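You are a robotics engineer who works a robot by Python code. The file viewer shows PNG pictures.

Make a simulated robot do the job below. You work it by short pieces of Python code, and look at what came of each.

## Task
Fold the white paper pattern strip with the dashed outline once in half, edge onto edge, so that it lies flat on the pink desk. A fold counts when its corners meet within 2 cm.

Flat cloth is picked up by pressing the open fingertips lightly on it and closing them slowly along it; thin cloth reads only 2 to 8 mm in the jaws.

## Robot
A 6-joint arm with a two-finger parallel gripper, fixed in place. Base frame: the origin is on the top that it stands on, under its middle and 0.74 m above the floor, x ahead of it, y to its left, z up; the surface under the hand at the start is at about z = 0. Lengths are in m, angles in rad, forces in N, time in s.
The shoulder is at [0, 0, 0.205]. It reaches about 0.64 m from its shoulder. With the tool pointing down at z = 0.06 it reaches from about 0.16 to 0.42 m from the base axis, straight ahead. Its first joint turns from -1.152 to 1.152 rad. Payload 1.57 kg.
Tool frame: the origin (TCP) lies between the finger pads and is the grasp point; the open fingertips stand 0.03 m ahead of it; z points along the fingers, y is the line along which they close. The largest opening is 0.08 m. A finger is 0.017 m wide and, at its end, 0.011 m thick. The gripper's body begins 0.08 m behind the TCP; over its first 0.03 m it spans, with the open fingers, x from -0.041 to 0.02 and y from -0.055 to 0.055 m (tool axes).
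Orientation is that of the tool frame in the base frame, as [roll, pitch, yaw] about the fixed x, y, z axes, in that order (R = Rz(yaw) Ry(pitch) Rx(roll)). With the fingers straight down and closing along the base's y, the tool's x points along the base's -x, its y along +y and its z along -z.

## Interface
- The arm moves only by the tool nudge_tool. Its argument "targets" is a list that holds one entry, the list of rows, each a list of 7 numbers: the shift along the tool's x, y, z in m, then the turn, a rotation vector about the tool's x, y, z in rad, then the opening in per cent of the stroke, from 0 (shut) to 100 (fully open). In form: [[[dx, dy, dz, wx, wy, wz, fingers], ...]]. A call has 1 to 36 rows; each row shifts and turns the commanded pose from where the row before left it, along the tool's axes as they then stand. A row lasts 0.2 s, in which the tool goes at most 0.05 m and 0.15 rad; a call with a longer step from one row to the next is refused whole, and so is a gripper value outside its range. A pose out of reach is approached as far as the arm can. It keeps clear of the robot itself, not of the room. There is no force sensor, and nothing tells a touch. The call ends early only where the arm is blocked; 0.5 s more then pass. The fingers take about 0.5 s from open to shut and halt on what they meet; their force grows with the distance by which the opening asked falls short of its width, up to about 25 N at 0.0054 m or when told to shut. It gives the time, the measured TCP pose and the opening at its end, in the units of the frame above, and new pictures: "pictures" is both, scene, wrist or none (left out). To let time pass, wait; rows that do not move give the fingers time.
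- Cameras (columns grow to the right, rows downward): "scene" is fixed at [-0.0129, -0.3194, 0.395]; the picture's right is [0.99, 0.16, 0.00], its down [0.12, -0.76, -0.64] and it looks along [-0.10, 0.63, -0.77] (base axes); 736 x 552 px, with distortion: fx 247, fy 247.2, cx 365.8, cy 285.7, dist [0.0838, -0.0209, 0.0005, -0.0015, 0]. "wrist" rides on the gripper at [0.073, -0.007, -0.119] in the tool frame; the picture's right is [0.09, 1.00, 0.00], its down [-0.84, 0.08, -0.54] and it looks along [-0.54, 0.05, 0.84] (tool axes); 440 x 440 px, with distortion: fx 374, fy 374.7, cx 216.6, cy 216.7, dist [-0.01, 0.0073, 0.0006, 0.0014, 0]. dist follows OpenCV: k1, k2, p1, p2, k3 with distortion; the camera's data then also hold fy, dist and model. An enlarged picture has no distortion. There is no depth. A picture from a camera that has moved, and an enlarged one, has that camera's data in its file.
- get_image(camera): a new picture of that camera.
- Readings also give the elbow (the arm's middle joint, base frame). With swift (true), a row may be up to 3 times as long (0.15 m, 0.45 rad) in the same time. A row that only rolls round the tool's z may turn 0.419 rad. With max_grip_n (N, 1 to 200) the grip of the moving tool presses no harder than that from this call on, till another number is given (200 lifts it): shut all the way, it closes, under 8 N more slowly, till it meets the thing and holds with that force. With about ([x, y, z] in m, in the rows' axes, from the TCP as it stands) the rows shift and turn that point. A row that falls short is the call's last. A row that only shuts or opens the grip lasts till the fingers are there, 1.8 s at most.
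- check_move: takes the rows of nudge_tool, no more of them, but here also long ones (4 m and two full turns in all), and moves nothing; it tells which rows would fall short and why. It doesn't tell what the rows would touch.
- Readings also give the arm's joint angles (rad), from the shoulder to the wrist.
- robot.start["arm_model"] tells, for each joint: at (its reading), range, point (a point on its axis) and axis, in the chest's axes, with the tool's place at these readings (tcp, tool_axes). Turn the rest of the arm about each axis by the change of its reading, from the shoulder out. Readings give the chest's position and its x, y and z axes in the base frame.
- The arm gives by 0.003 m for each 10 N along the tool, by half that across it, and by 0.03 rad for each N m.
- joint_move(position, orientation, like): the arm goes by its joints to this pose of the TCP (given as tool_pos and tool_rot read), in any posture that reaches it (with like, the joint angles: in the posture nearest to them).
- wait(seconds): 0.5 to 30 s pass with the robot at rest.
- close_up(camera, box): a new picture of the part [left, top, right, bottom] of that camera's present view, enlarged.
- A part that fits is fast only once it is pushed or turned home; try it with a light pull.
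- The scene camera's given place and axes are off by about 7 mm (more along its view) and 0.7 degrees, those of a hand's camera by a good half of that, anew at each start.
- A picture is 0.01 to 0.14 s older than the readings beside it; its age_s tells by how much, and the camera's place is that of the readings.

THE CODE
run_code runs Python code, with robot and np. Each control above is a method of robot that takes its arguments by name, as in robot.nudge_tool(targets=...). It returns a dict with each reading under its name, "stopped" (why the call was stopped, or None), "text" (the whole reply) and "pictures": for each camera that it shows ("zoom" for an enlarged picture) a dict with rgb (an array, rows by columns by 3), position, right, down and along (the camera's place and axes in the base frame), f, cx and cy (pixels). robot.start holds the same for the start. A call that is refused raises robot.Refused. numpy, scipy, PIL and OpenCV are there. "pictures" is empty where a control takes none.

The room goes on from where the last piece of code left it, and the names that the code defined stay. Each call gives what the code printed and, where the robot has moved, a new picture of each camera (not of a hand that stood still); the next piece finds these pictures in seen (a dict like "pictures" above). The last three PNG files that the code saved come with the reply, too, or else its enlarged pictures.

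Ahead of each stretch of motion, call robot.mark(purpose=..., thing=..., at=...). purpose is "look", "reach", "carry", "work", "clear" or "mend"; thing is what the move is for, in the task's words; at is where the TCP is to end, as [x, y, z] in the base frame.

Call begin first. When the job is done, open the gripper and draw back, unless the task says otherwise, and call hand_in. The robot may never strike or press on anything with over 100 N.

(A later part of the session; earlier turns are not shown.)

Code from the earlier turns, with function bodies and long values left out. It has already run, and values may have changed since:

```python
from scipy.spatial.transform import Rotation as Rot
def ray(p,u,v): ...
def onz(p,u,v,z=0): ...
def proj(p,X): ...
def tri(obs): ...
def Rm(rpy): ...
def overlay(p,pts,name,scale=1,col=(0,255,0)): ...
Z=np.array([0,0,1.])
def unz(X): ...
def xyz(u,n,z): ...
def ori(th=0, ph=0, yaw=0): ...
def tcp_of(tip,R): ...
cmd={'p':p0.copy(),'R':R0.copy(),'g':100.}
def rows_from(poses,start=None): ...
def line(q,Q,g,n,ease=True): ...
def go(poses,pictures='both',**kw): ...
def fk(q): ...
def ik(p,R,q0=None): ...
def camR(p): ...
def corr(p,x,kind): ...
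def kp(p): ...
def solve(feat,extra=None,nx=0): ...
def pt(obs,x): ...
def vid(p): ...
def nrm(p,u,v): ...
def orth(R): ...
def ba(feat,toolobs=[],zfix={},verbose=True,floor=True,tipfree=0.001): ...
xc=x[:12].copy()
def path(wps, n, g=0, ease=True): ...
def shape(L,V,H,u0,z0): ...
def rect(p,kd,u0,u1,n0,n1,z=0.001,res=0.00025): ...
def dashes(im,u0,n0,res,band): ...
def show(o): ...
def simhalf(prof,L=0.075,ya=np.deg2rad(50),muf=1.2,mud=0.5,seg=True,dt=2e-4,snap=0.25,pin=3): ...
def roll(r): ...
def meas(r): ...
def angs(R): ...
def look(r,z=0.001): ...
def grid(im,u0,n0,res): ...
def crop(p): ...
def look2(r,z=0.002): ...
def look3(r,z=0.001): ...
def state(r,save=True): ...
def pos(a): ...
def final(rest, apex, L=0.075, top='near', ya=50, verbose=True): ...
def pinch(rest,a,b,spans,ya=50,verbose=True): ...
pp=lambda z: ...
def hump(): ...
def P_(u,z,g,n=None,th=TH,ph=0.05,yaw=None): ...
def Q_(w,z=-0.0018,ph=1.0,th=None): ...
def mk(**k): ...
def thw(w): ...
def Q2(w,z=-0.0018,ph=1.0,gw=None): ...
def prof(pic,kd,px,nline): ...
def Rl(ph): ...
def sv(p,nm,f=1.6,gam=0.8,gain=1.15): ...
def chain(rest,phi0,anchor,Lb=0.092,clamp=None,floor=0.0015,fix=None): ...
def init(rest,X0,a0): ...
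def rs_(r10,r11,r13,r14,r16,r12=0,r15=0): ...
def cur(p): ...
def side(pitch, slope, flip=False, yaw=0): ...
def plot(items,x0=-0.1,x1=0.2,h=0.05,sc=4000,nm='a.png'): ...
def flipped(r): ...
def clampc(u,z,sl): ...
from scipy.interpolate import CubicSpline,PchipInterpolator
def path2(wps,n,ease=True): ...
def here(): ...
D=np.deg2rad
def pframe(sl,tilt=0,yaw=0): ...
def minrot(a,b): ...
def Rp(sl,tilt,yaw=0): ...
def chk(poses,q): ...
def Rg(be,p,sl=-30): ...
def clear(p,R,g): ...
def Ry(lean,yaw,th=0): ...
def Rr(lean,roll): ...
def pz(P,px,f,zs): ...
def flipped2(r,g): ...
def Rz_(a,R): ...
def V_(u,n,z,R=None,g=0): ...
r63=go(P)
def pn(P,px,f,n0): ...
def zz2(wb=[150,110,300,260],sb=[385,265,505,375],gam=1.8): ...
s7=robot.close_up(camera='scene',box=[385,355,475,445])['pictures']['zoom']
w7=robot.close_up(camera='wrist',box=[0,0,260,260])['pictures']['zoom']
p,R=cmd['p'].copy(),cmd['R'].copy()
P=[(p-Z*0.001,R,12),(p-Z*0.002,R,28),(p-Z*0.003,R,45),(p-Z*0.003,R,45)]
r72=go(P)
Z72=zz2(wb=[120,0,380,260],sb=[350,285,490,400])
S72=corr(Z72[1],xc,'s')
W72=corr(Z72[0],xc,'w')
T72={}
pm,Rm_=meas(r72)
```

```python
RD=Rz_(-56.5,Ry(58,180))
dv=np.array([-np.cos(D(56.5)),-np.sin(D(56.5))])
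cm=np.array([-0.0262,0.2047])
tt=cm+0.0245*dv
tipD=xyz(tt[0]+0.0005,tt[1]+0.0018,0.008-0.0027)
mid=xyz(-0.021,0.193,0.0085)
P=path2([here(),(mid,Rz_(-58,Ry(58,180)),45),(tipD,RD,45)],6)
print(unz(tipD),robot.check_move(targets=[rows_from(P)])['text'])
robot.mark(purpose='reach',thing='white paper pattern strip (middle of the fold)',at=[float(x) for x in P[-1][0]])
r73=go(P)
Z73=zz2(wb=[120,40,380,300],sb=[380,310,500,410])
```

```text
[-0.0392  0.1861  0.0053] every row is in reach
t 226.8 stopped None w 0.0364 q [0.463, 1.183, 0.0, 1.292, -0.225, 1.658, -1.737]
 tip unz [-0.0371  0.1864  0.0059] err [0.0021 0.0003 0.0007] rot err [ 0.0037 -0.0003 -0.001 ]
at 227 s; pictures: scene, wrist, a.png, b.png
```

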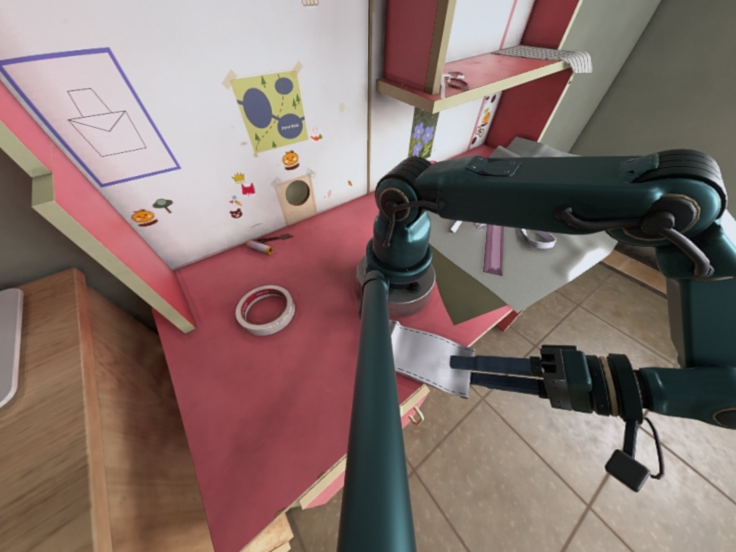

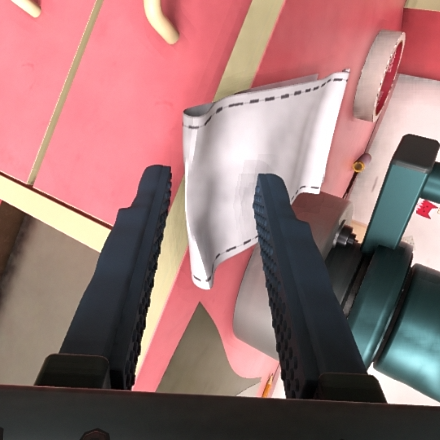

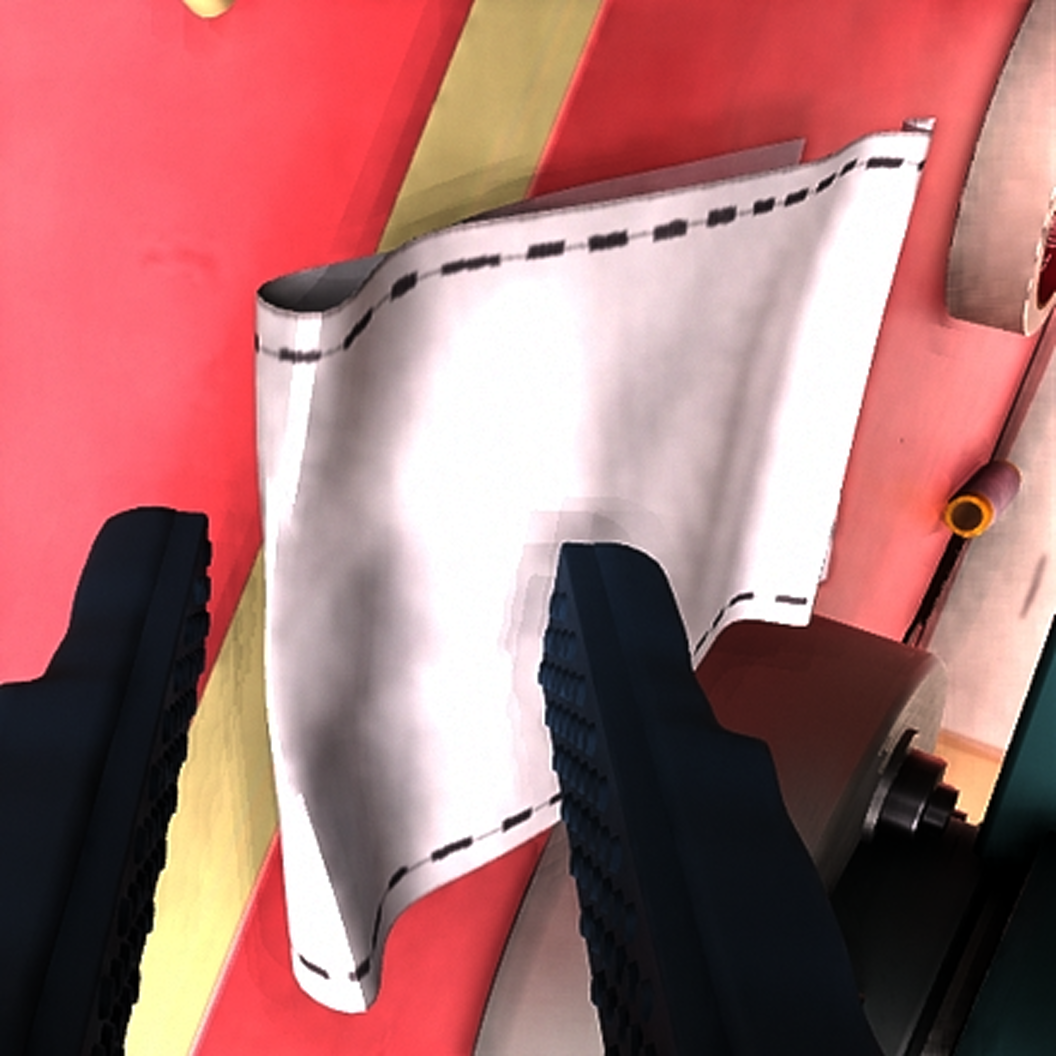

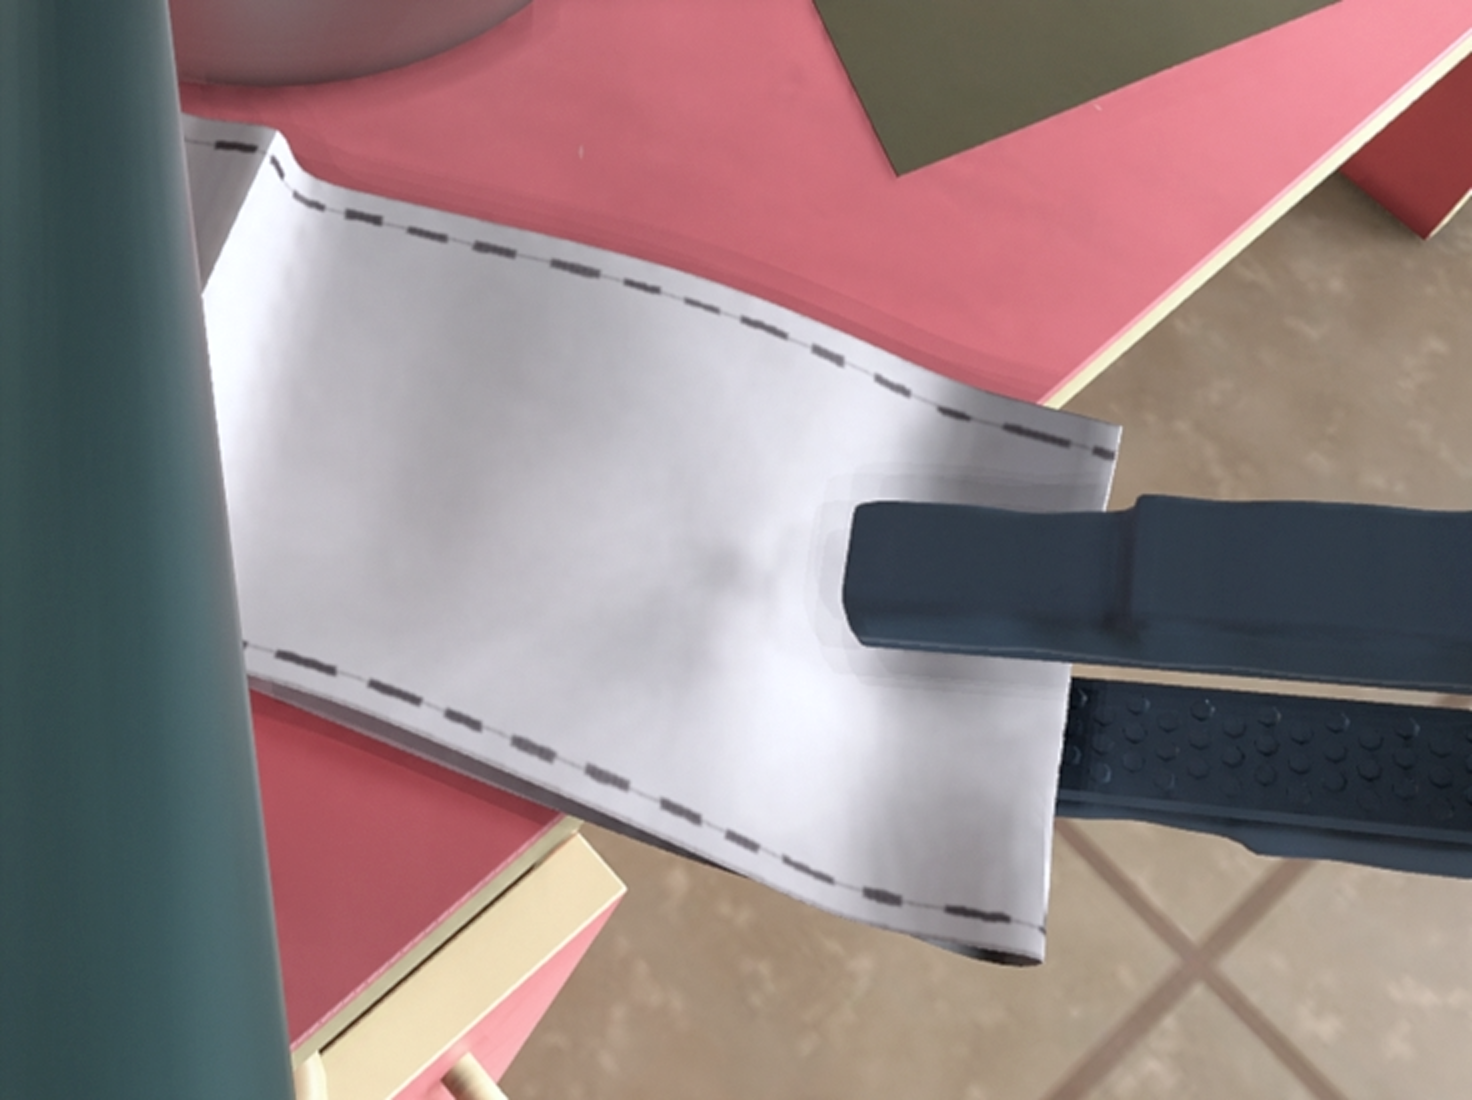

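```python
S73=corr(Z73[1],xc,'s');W73=corr(Z73[0],xc,'w')
pm,Rm_=meas(r73);tm=pm+0.03*Rm_[:,2];print(unz(tm))
o1_,da=ray(S73,1073/2,665/2);_,db=ray(S73,1054/2,820/2);nrm=np.cross(da,db)
for px in [(266,560),(267,620),(269,690),(275,750)]:
    o,d=ray(W73,px[0]/2.4,px[1]/2.4);X=o+d*((o1_-o)@nrm)/(d@nrm);print(unz(X).round(4),'tool',(Rm_.T@(X-tm)).round(4))
for nm,ps,pw in [('foldP',(1043,962),(305,312)),('foldM',(1120,427),(365,1010)),('d14P',(882,897),(403,286)),('d13M',(954,413),(398,878))]:
    X,e=tri([(S73,ps[0]/2,ps[1]/2),(W73,pw[0]/2.4,pw[1]/2.4)]);print(nm,unz(X).round(4),'tool',(Rm_.T@(X-tm)).round(4),round(e[0]*1000,1))
print('nearP',pz(W73,(804,139),2.4,[0.001]),'farP',pz(W73,(935,119),2.4,[0.02,0.025,0.03]))
```

```text
[-0.0378  0.1855  0.007 ]
[-0.0359  0.2114  0.0084] tool [ 0.0127 -0.0108 -0.02  ]
[-0.0307  0.208   0.0089] tool [ 0.0065 -0.0104 -0.0203]
[-0.0243  0.2038  0.0096] tool [-0.0011 -0.0098 -0.0206]
[-0.0188  0.2     0.0107] tool [-0.0078 -0.0089 -0.0211]
foldP [-0.0574  0.2255  0.0105] tool [ 0.0384 -0.0089 -0.0211] 1.5
foldM [0.003  0.1857 0.0239] tool [-0.0339  0.0022 -0.0282] 1.1
d14P [-0.0666  0.2073  0.0079] tool [ 0.0361 -0.0003 -0.0025] 1.7
d13M [-0.0089  0.1688  0.0151] tool [-0.0333  0.0058 -0.006 ] 1.2
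nearP [array([-0.1399,  0.0833,  0.001 ])] farP [array([-0.1488,  0.0806,  0.02  ]), array([-0.1392,  0.1014,  0.025 ]), array([-0.1296,  0.1221,  0.03  ])]
at 227 s; pictures: none, as the robot has not moved
```

```python
p,R=cmd['p'].copy(),cmd['R'].copy()
p1=p+R[:,0]*0.0022+R[:,2]*0.002+Z*0.001
r74=go([(p1,R,40),(p1,R,30),(p1,R,15),(p1,R,0),(p1,R,0),(p1,R,0)])
Z74=zz2(wb=[120,40,380,300],sb=[380,310,500,410])
```

```text
t 228.2 stopped None w 0.0021 q [0.473, 1.183, 0.0, 1.302, -0.234, 1.648, -1.74]
 tip unz [-0.0413  0.1854  0.0065] err [ 0.0006 -0.0005  0.0014] rot err [ 0.0037  0.0002 -0.0001]
at 228 s; pictures: scene, wrist, a.png, b.png
```

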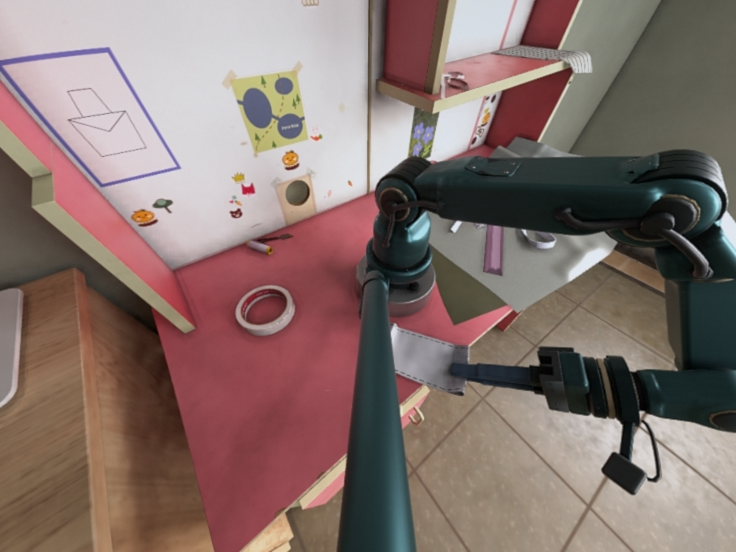

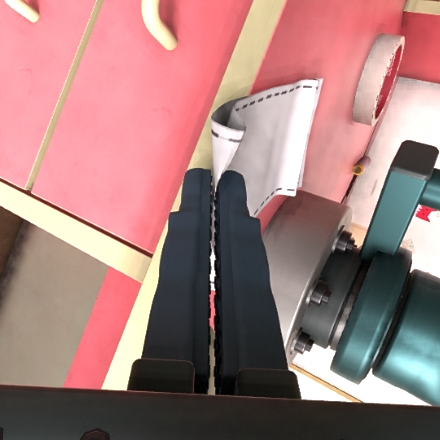

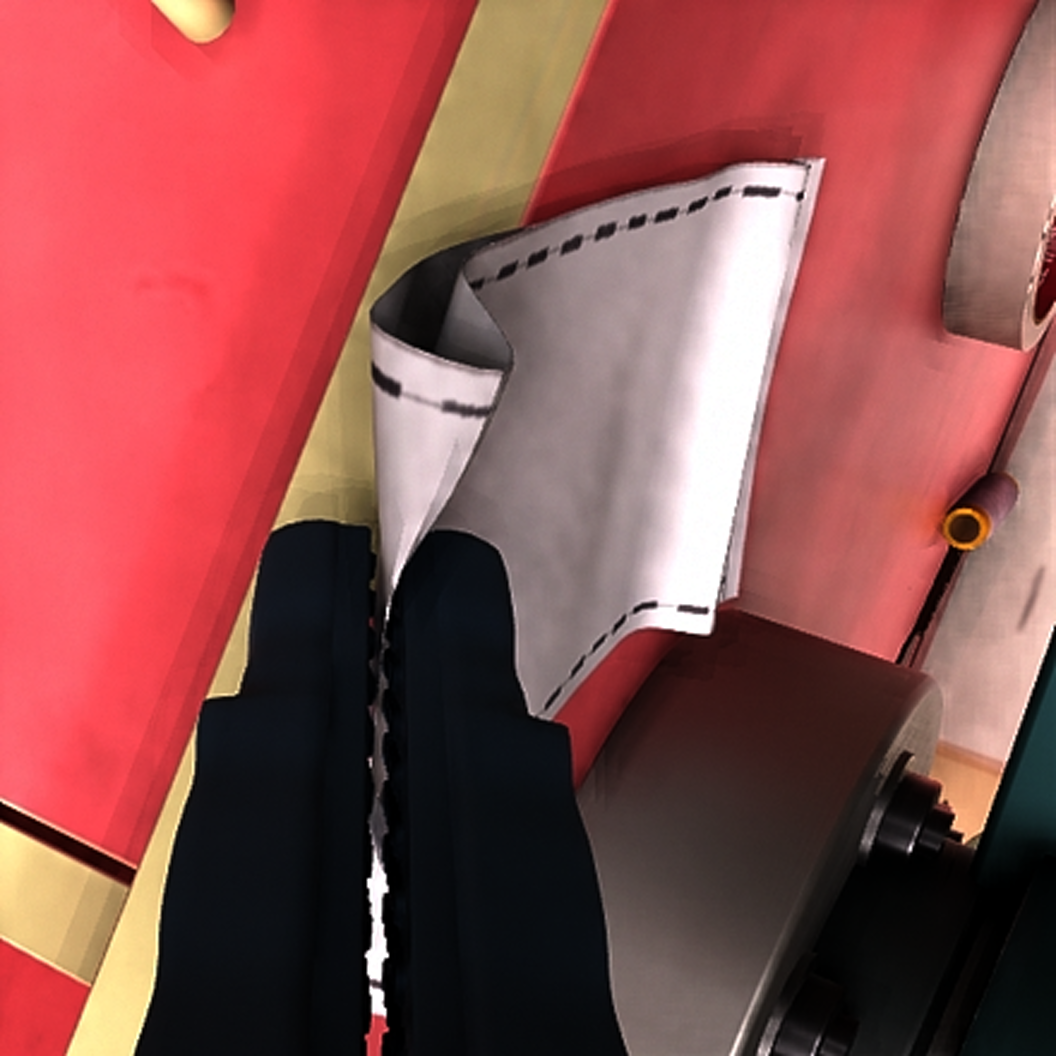

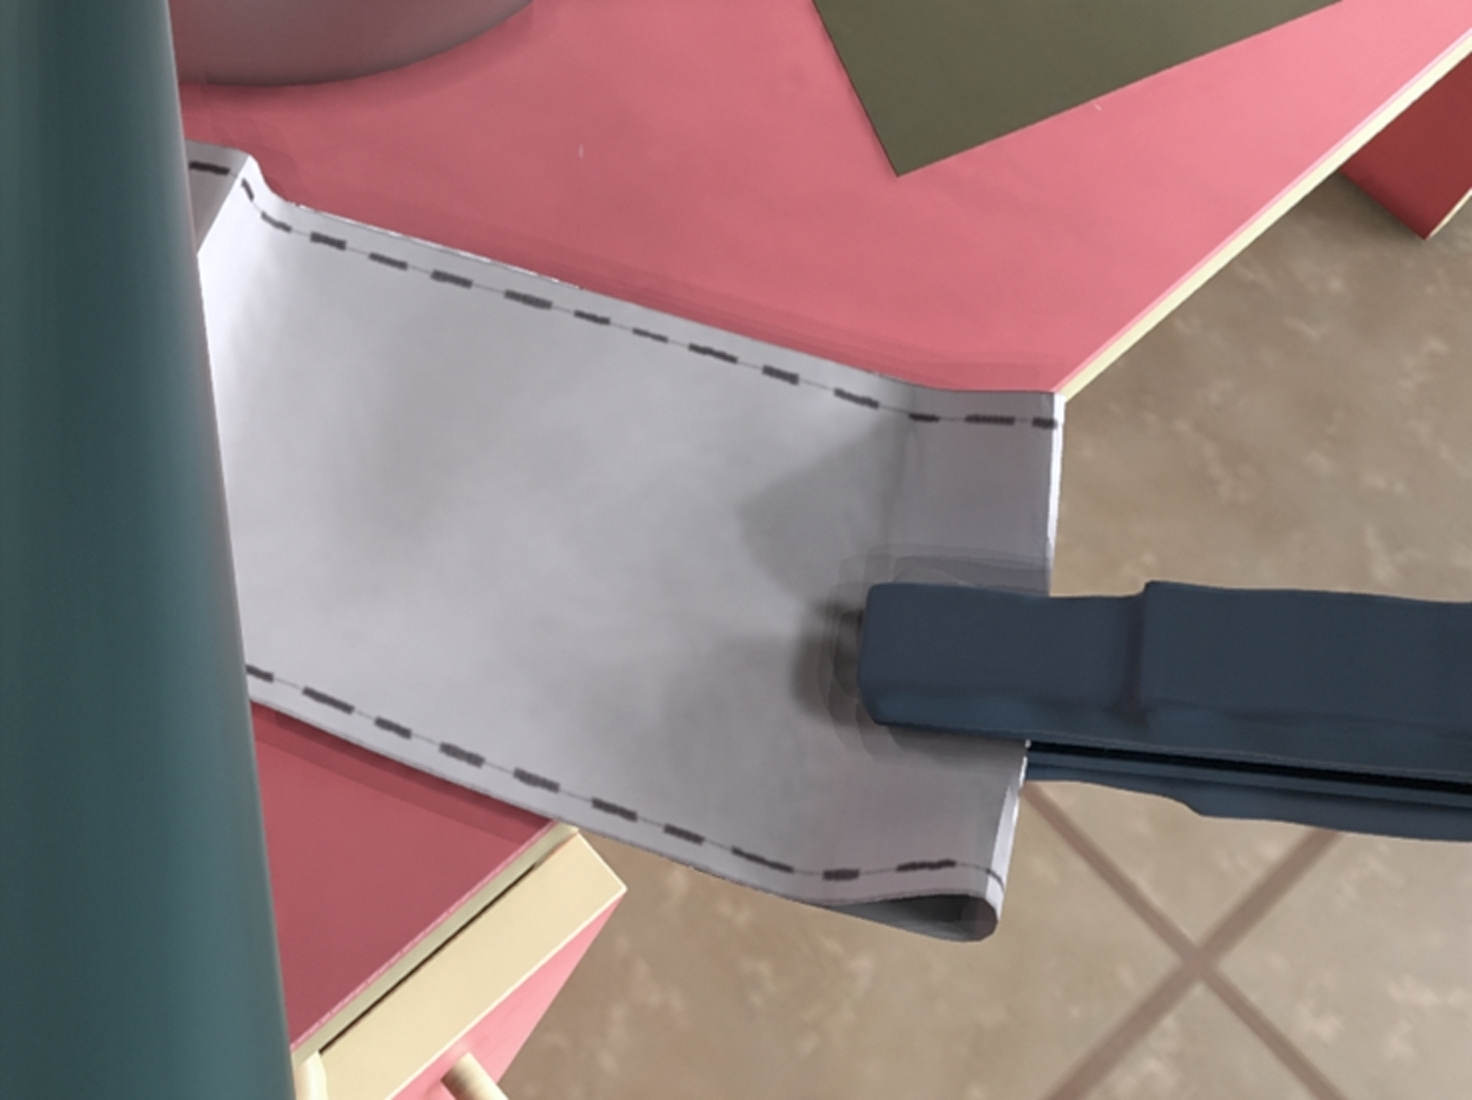

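```python
Sf=corr(r63['pictures']['scene'],xc,'s');Wf=corr(r63['pictures']['wrist'],xc,'w')
o1_,da=ray(Sf,375,290);_,db=ray(Sf,378,500);nrm=np.cross(da,db)
pts=[]
for px in [(405,163),(438,169)]:
    o,d=ray(Wf,*px);X=o+d*((o1_-o)@nrm)/(d@nrm);pts.append(X);print(unz(X).round(3),proj(Sf,X[None]))
# pole from its apparent width in the scene view
for y,xl,xr in [(300,362,388),(400,352,399),(500,342,410)]:
    _,d1=ray(Sf,xl,y);_,d2=ray(Sf,xr,y);ang=np.arccos(d1@d2);dm=(d1+d2)/np.linalg.norm(d1+d2)
    print(y,[unz(o1_+dm*rad/np.sin(ang/2)).round(3) for rad in (0.0125,0.015,0.0175,0.02)])
for a_,c_ in [(0,(0.013,0.124)),(30,(-0.015,0.133)),(45,(-0.04,0.136)),(56,(-0.06,0.135))]:
    d=np.array([-np.cos(D(a_)),-np.sin(D(a_))]);l=np.array([-np.sin(D(a_)),np.cos(D(a_))])
    E=[np.array(c_)+0.165*d+s*0.038*l for s in (1,-1)]
    print(a_,np.round(E,3).tolist(),proj(Sf,np.array([xyz(*e,0.003) for e in E])).round().tolist())
```

```text
[-0.099  0.057  0.095] [[375.127  299.3678]]
[-0.101  0.058  0.121] [[375.0042 290.2934]]
300 [array([-0.148,  0.114,  0.199]), array([-0.13 ,  0.093,  0.16 ]), array([-0.112,  0.072,  0.122]), array([-0.094,  0.051,  0.083])]
400 [array([-0.213,  0.193,  0.25 ]), array([-0.207,  0.188,  0.222]), array([-0.202,  0.183,  0.193]), array([-0.197,  0.178,  0.165])]
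500 [array([-0.237,  0.223,  0.269]), array([-0.236,  0.224,  0.244]), array([-0.236,  0.225,  0.219]), array([-0.235,  0.225,  0.194])]
0 [[-0.152, 0.162], [-0.152, 0.086]] [[389.0, 402.0], [359.0, 361.0]]
30 [[-0.177, 0.083], [-0.139, 0.018]] [[345.0, 369.0], [342.0, 326.0]]
45 [[-0.184, 0.046], [-0.13, -0.008]] [[329.0, 353.0], [339.0, 314.0]]
56 [[-0.184, 0.019], [-0.121, -0.023]] [[321.0, 341.0], [338.0, 306.0]]
at 228 s; pictures: none, as the robot has not moved
```

```python
def RR(a,lean,roll): return Rz_(-a,Ry(lean,180))@Rot.from_rotvec([0,0,D(roll)]).as_matrix()
def ppath(keys):
    K=np.array(keys,float);cs=PchipInterpolator(K[:,0],K[:,1:]);out=[]
    for i in range(1,int(K[-1,0])+1):
        u,n,z,a_,le,ro,g=cs(i);R=RR(a_,le,ro);out.append((tcp_of(xyz(u,n,z),R),R,float(round(g,3))))
    return out
t0=unz(here()[0]);print(t0)
for sg in (1,-1): print(sg,ik(cmd['p'],RR(56.5,58,sg*20),r74['joint angles']).round(2))
```

```text
[-0.042   0.1859  0.0052]
1 [ 0.47  1.19 -0.    1.29 -0.24  1.65 -1.39]
-1 [ 0.47  1.19  0.    1.29 -0.24  1.65 -2.09]
at 228 s; pictures: none, as the robot has not moved
```

```python
k1=[(0,*t0,56.5,58,0,0),(4,-0.022,0.178,0.055,48,55,0,0),(8,0.012,0.160,0.125,36,48,14,0),(13,0.035,0.143,0.160,24,46,50,0),(22,0.036,0.132,0.166,14,54,122,0),(31,0.024,0.128,0.162,8,70,180,0)]
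P1=ppath(k1)
print([round(np.linalg.norm(r[3:6]),3) for r in rows_from(P1)])
print(robot.check_move(targets=[rows_from(P1)])['text'])
q=r74['joint angles']
for i,(p,R,g) in enumerate(P1):
    q=ik(p,R,q)
    if i%3==0 or i==30: print(i,q.round(2),'cam',unz(p+R@np.array([0.073,-0.007,-0.119])).round(3))
k2=[(0,*k1[-1][1:]),(6,0.062,0.132,0.088,8,66,180,0),(13,0.010,0.128,0.035,20,60,180,0),(20,-0.050,0.1205,0.016,40,54,180,0),(25,-0.052,0.1195,0.009,40,40,180,0)]
P2=ppath(k2)
print(robot.check_move(targets=[rows_from(P1[2::3]+[P1[-1]]+P2)])['text'])
for i,(p,R,g) in enumerate(P2):
    q=ik(p,R,q)
    if i%3==0: print(i,q.round(2),'cam',unz(p+R@np.array([0.073,-0.007,-0.119])).round(3))
```

```text
[np.float64(0.032), np.float64(0.038), np.float64(0.042), np.float64(0.046), np.float64(0.048), np.float64(0.062), np.float64(0.071), np.float64(0.067), np.float64(0.074), np.float64(0.095), np.float64(0.11), np.float64(0.117), np.float64(0.117), np.float64(0.118), np.float64(0.125), np.float64(0.13), np.float64(0.133), np.float64(0.135), np.float64(0.135), np.float64(0.132), np.float64(0.128), np.float64(0.122), np.float64(0.118), np.float64(0.116), np.float64(0.115), np.float64(0.114), np.float64(0.112), np.float64(0.111), np.float64(0.109), np.float64(0.107), np.float64(0.105)]
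every row is in reach
0 [ 0.45  1.13 -0.    1.35 -0.24  1.64 -1.74] cam [-0.023  0.333  0.09 ]
3 [ 0.34  0.92  0.    1.53 -0.24  1.63 -1.75] cam [0.008 0.321 0.135]
6 [ 0.17  0.62  0.    1.69 -0.21  1.67 -1.62] cam [0.044 0.29  0.212]
9 [ 0.02  0.46  0.    1.72 -0.2   1.75 -1.34] cam [0.068 0.257 0.265]
12 [-0.1   0.39  0.    1.75 -0.2   1.79 -0.94] cam [0.079 0.22  0.3  ]
15 [-0.16  0.37 -0.    1.78 -0.21  1.79 -0.52] cam [0.086 0.185 0.315]
18 [-0.21  0.39 -0.    1.8  -0.23  1.81 -0.09] cam [0.102 0.15  0.317]
21 [-0.26  0.42 -0.    1.81 -0.24  1.83  0.32] cam [0.123 0.12  0.307]
24 [-0.3   0.47 -0.    1.82 -0.25  1.84  0.7 ] cam [0.144 0.098 0.286]
27 [-0.33  0.53 -0.    1.85 -0.27  1.85  1.05] cam [0.16  0.082 0.256]
30 [-0.35  0.61 -0.    1.87 -0.29  1.85  1.38] cam [0.17  0.075 0.22 ]
every row is in reach
0 [-0.37  0.68 -0.    1.81 -0.28  1.84  1.39] cam [0.181 0.076 0.207]
3 [-0.39  0.83 -0.    1.69 -0.25  1.78  1.41] cam [0.202 0.078 0.173]
6 [-0.38  0.9  -0.    1.69 -0.24  1.68  1.43] cam [0.202 0.079 0.147]
9 [-0.29  0.91 -0.    1.8  -0.24  1.52  1.46] cam [0.181 0.089 0.128]
12 [-0.16  0.89 -0.    1.91 -0.25  1.37  1.48] cam [0.153 0.102 0.116]
15 [ 0.03  0.88 -0.    1.99 -0.26  1.27  1.49] cam [0.122 0.122 0.11 ]
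18 [ 0.22  0.85 -0.    2.04 -0.29  1.2   1.49] cam [0.091 0.139 0.109]
21 [ 0.26  0.77 -0.    2.14 -0.31  1.09  1.48] cam [0.079 0.134 0.114]
24 [ 0.31  0.61 -0.    2.31 -0.33  0.9   1.46] cam [0.064 0.122 0.128]
at 228 s; pictures: scene, wrist
```

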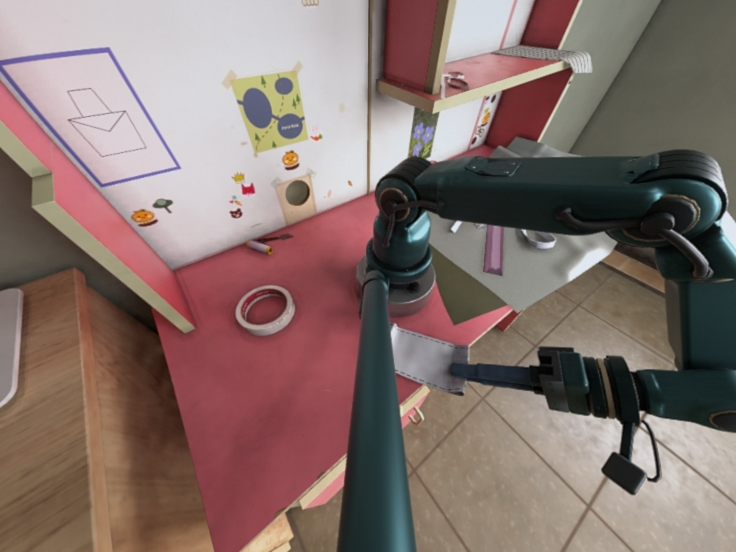

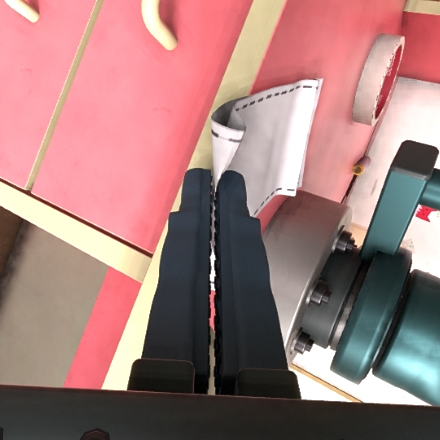

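```python
robot.mark(purpose='carry',thing='white paper pattern strip (turn it over and lay it on the bare pink desk)',at=[float(x) for x in P2[-1][0]])
r75=go(P1)
s=robot.close_up(camera='scene',box=[370,170,560,380])['pictures']['zoom'];sv(s,'a.png',f=1.8,gam=0.85,gain=1.1)
```

```text
t 235.0 stopped None w 0.0021 q [-0.354, 0.602, 0.0, 1.874, -0.29, 1.859, 1.382]
 tip unz [0.0232 0.1276 0.1644] err [-0.0008 -0.0003  0.0023] rot err [0.0019 0.0017 0.0006]
at 235 s; pictures: scene, wrist, a.png
```

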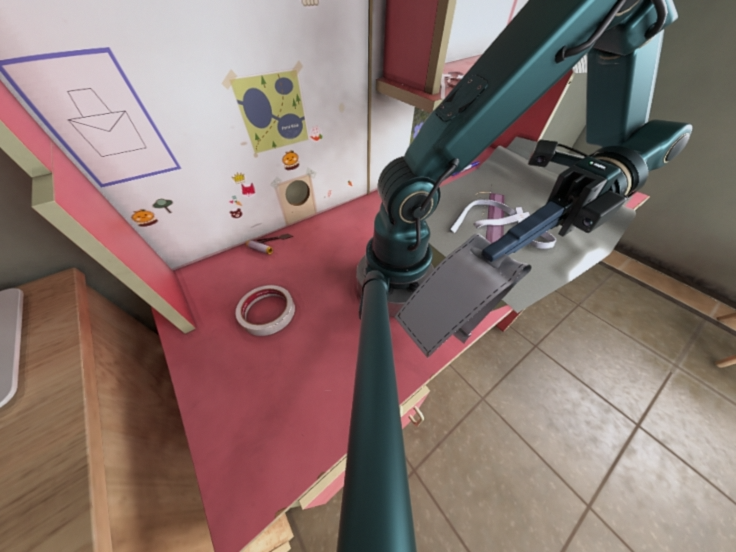

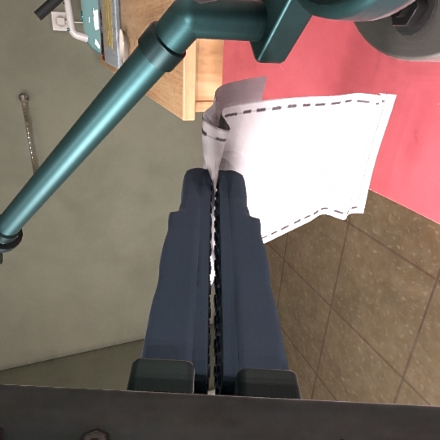

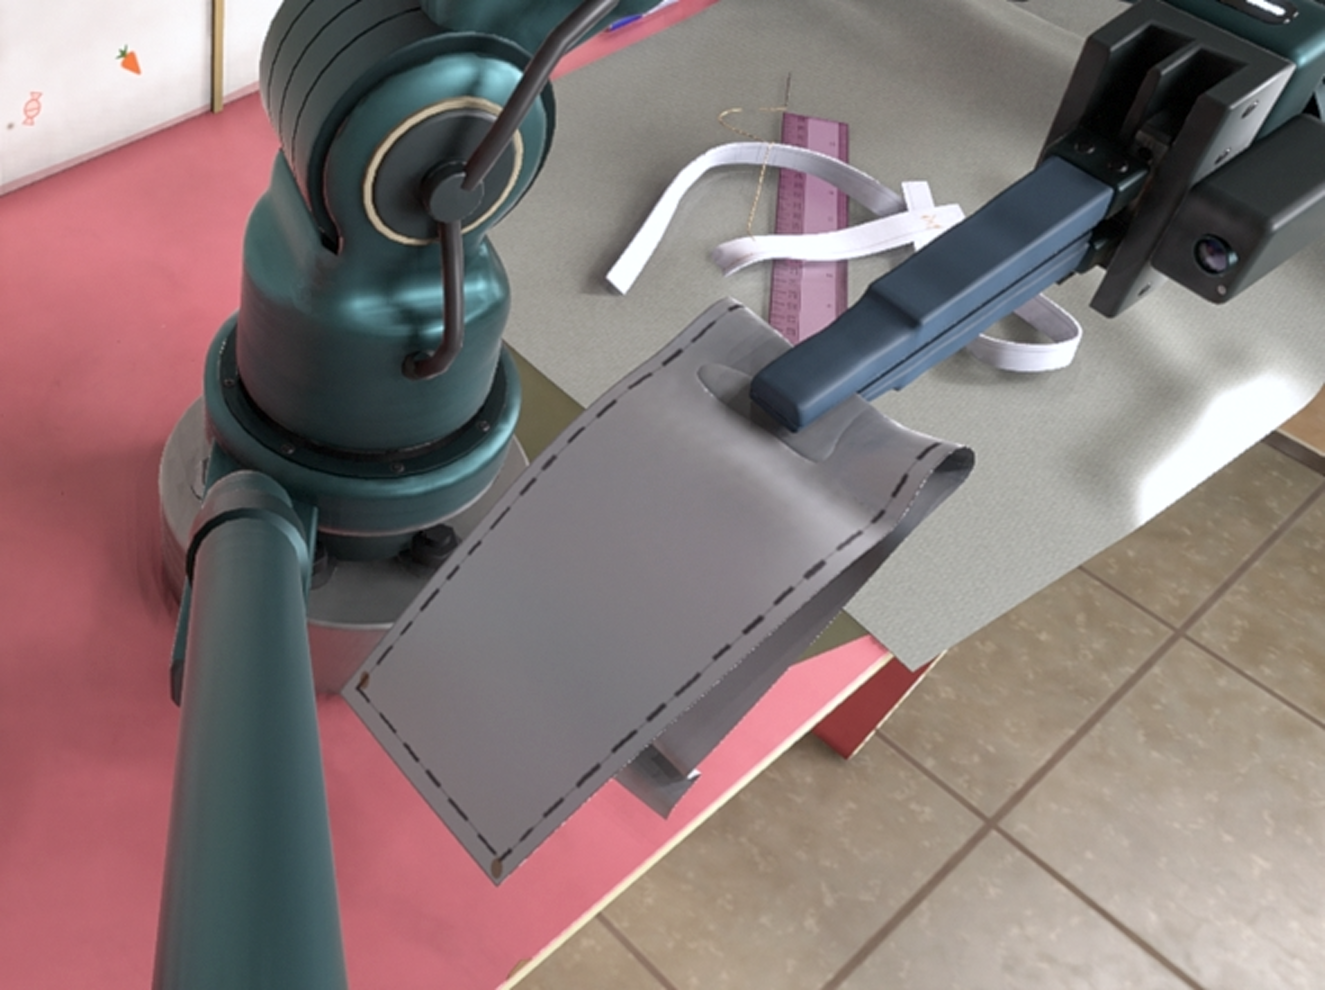

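```python
S75=corr(s,xc,'s');W75=corr(r75['pictures']['wrist'],xc,'w')
X,e=tri([(S75,667/1.8,820/1.8),(W75,364,213)]);print('farP',unz(X).round(4),e[0])
print('farM',pz(W75,(396,94),1,[X[2]]))
X,e=tri([(S75,341/1.8,693/1.8),(W75,266,77)]);print('nearM',unz(X).round(4),e[0])
```

```text
farP [-0.0146  0.1716  0.037 ] 0.0012559584106350255
farM [array([-0.011 ,  0.0908,  0.037 ])]
nearM [-0.0897  0.09    0.083 ] 0.0014317953685287004
at 235 s; pictures: none, as the robot has not moved
```

```python
k2=[(0,*k1[-1][1:]),(2,0.028,0.1225,0.140,9,70,180,0),(7,0.068,0.128,0.088,10,67,180,0)]
r76=go(ppath(k2))
s=robot.close_up(camera='scene',box=[370,220,540,390])['pictures']['zoom'];sv(s,'a.png',f=1.8,gam=0.85,gain=1.1)
```

```text
t 237.2 stopped None w 0.0021 q [-0.391, 0.915, 0.0, 1.611, -0.216, 1.768, 1.44]
 tip unz [0.0699 0.1279 0.0895] err [ 0.0019 -0.0003  0.0016] rot err [-0.0028 -0.0059  0.0008]
at 237 s; pictures: scene, wrist, a.png
```

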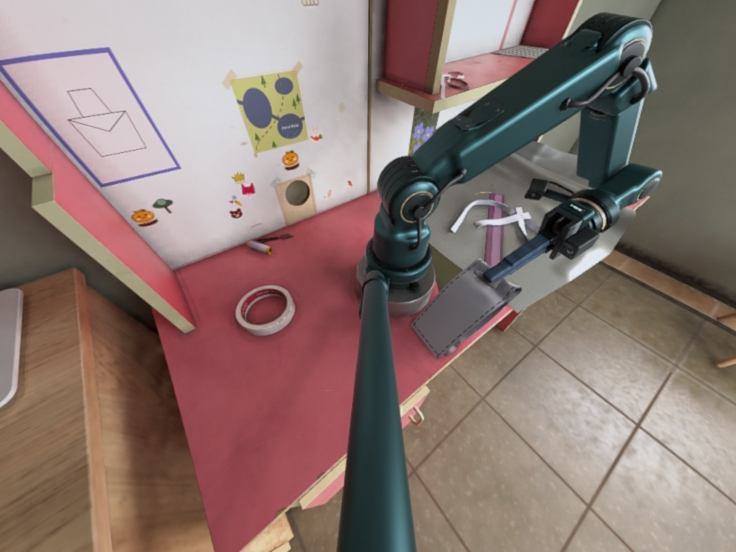

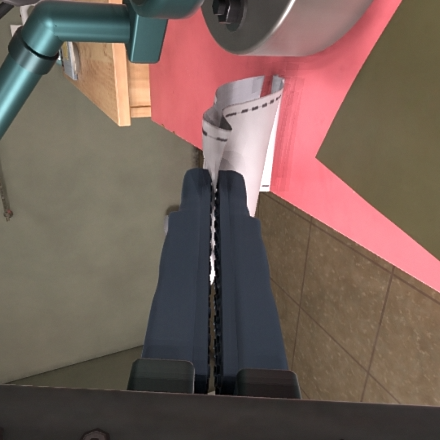

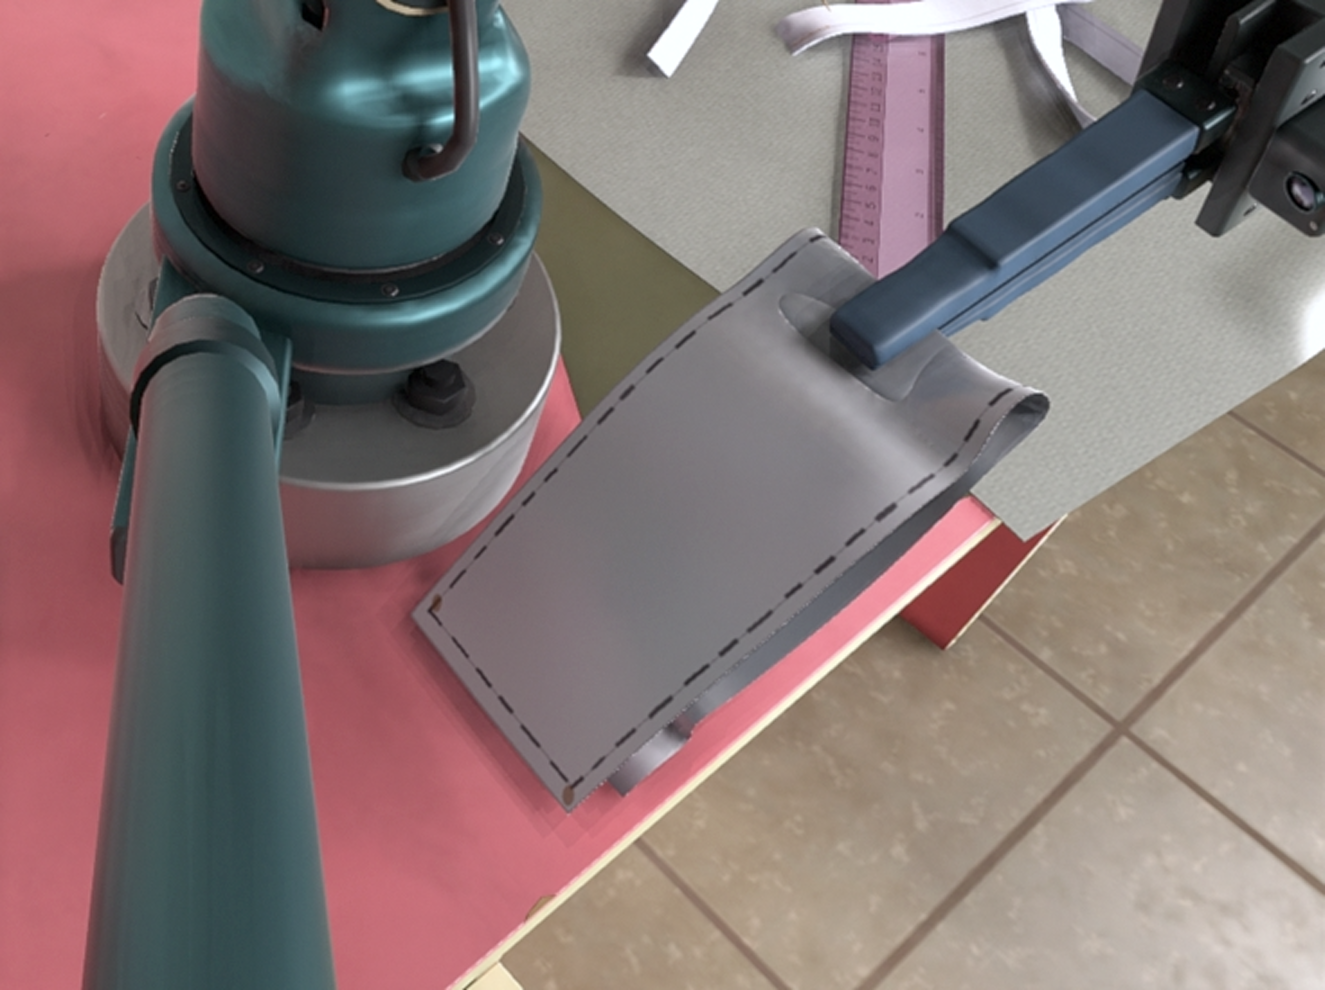

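```python
k3=[(0,*k2[-1][1:]),(4,0.050,0.1275,0.058,12,65,180,0),(9,0.002,0.128,0.032,22,60,180,0),(16,-0.050,0.1205,0.016,40,54,180,0)]
r77=go(ppath(k3))
Z77=zz2(wb=[100,20,360,280],sb=[315,285,455,400])
```

```text
t 241.1 stopped None w 0.0021 q [0.246, 0.834, 0.0, 2.061, -0.295, 1.18, 1.478]
 tip unz [-0.05    0.1217  0.019 ] err [-0.      0.0013  0.0029] rot err [ 0.0041  0.002  -0.0023]
at 241 s; pictures: scene, wrist, a.png, b.png
```

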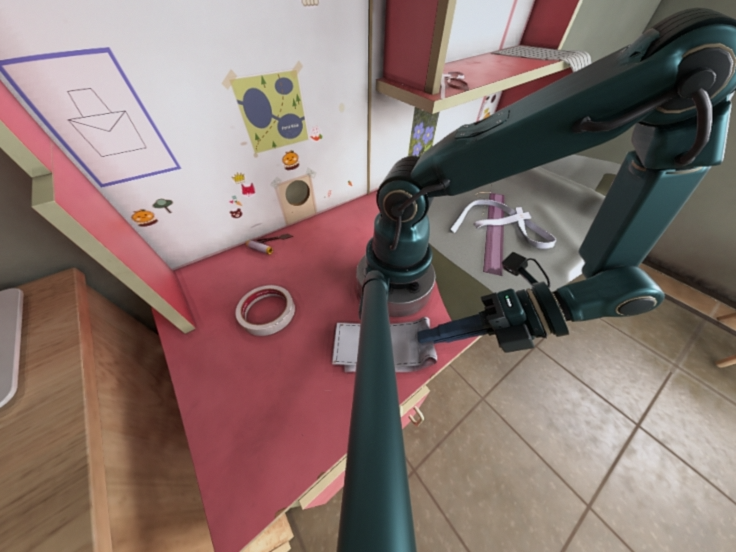

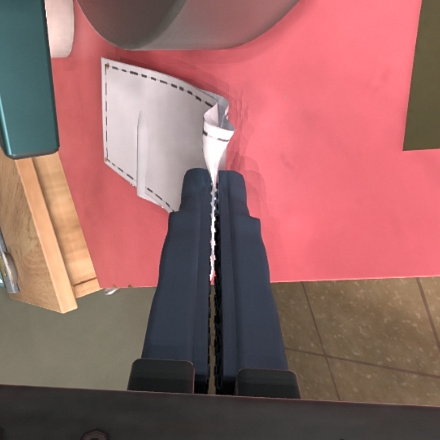

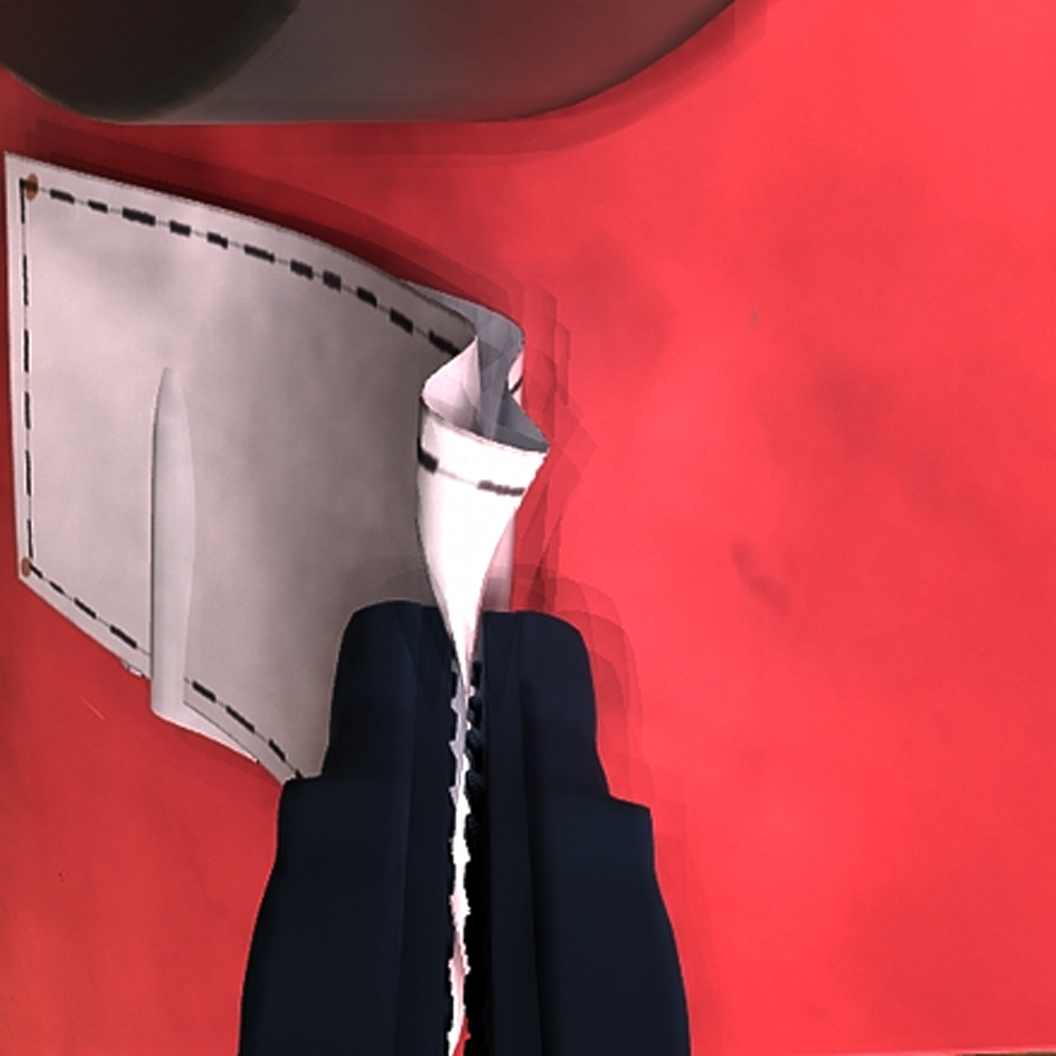

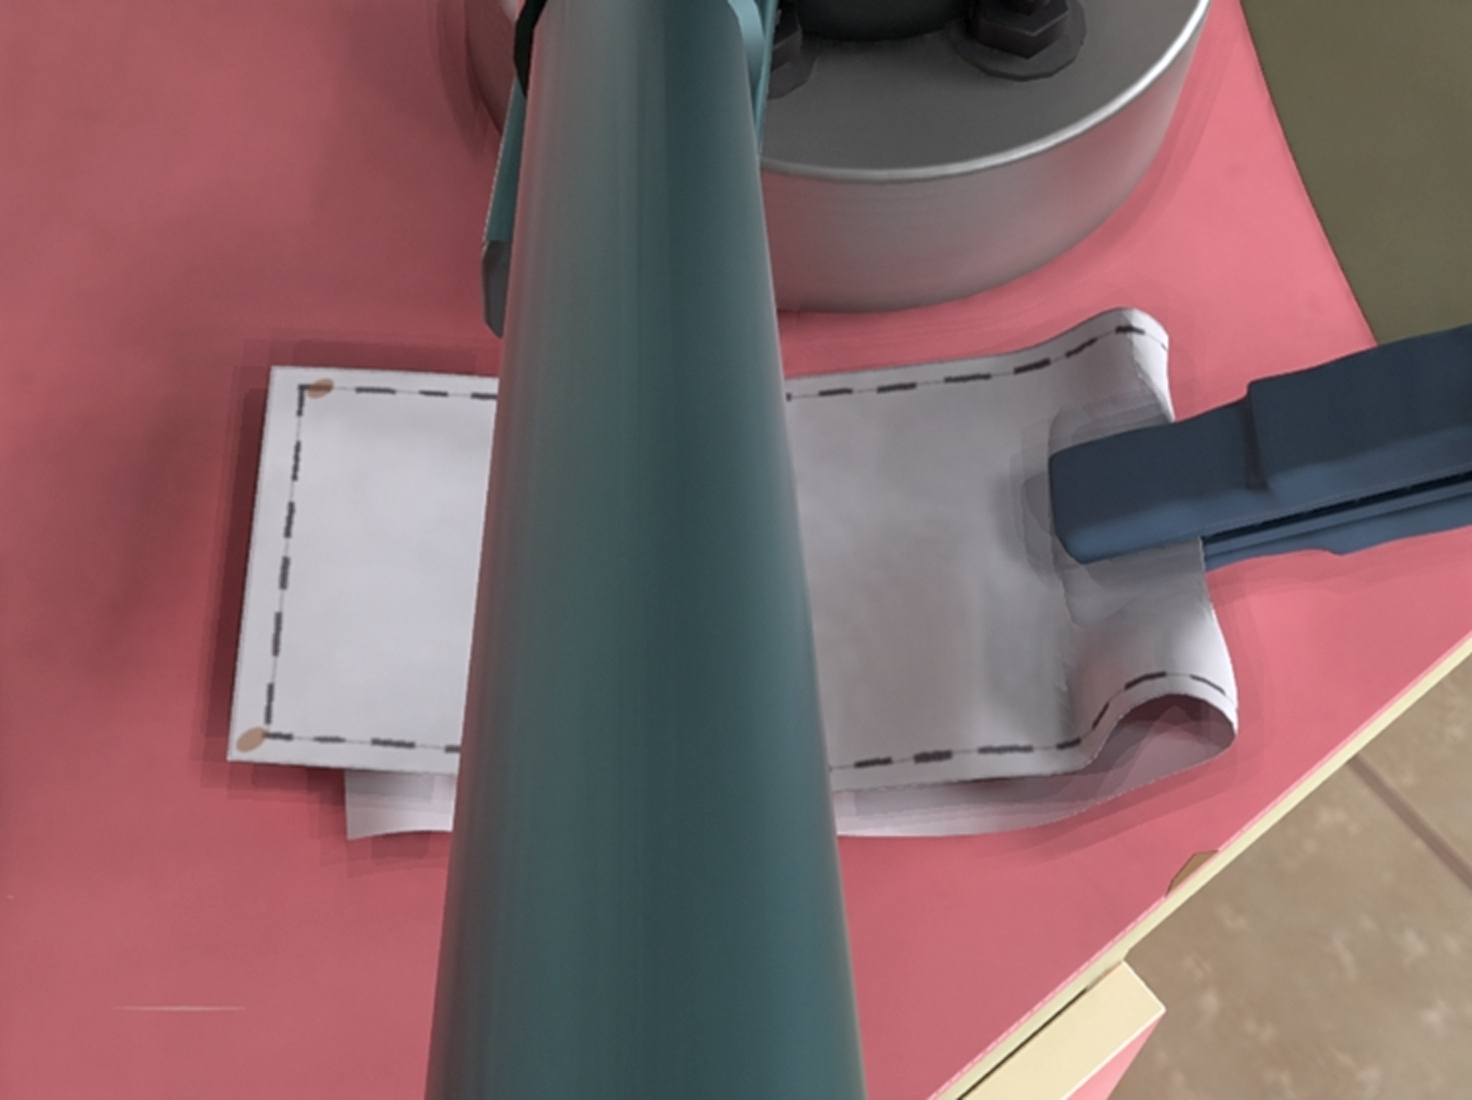

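```python
S77=corr(Z77[1],xc,'s');W77=corr(Z77[0],xc,'w')
for nm,ps,pw in [('nearM',(272,366),(5,153)),('nearP',(228,760),(19,578)),('farP',(349,839),(124,664))]:
    X,e=tri([(S77,ps[0]/2,ps[1]/2),(W77,pw[0]/2.4,pw[1]/2.4)]);print(nm,unz(X).round(4),round(e[0]*1000,1))
print('foldP',pz(S77,(1235,735),2,[0.02,0.025,0.03]))
w=robot.close_up(camera='wrist',box=[95,130,205,240])['pictures']['zoom'];sv(w,'a.png',f=2.2,gam=1.6,gain=1.0)
```

```text
nearM [-0.1438  0.0086  0.0114] 1.7
nearP [-0.1901  0.0676  0.0149] 1.9
farP [-0.1803  0.088   0.0044] 0.3
foldP [array([-0.0597,  0.1647,  0.02  ]), array([-0.0621,  0.1654,  0.025 ]), array([-0.0645,  0.1662,  0.03  ])]
at 241 s; pictures: a.png
```

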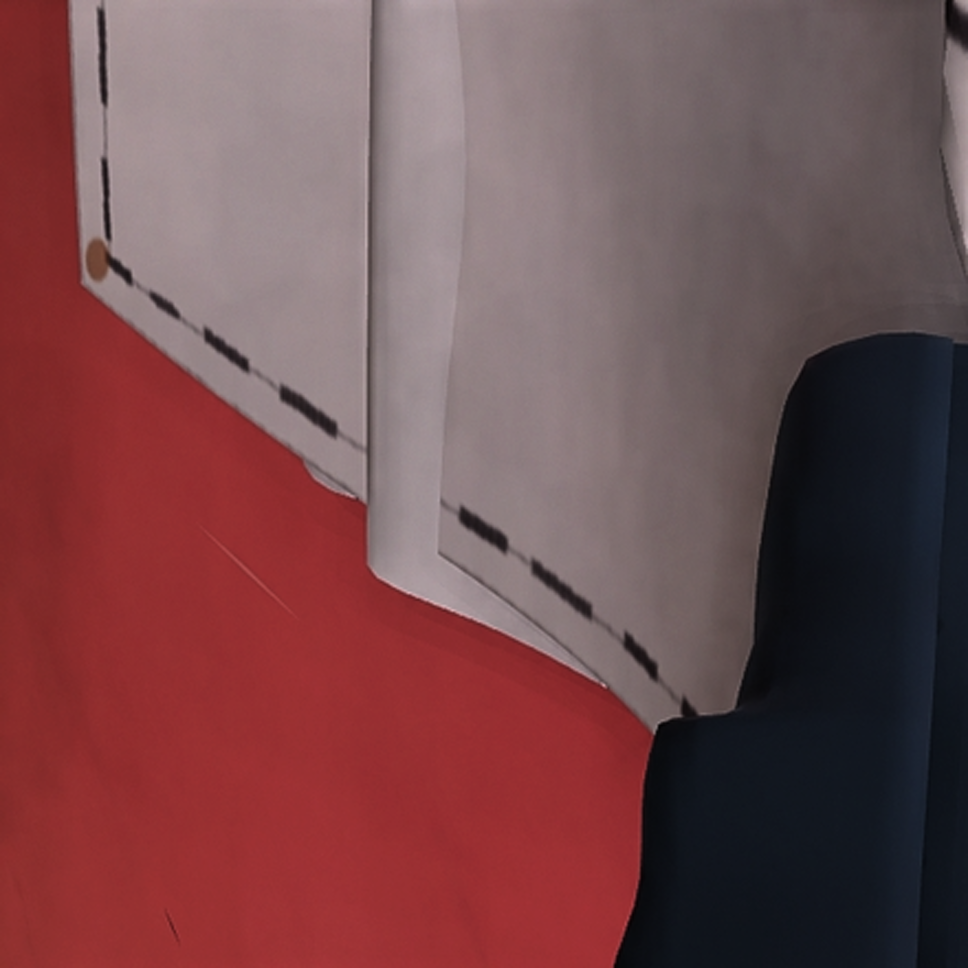

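```python
k4=[(0,*k3[-1][1:]),(6,-0.049,0.120,0.0072,39,40,180,0)]
P=ppath(k4)
robot.mark(purpose='work',thing='white paper pattern strip (bend the kink by the fold back flat)',at=[float(x) for x in P[-1][0]])
r78=go(P)
Z78=zz2(wb=[60,20,320,280],sb=[315,285,455,400])
```

```text
t 242.8 stopped None w 0.0021 q [0.286, 0.614, 0.0, 2.311, -0.326, 0.906, 1.464]
 tip unz [-0.0487  0.1194  0.0098] err [ 0.0004 -0.0006  0.0025] rot err [ 0.0055 -0.0041 -0.0034]
at 243 s; pictures: scene, wrist, a.png, b.png
```

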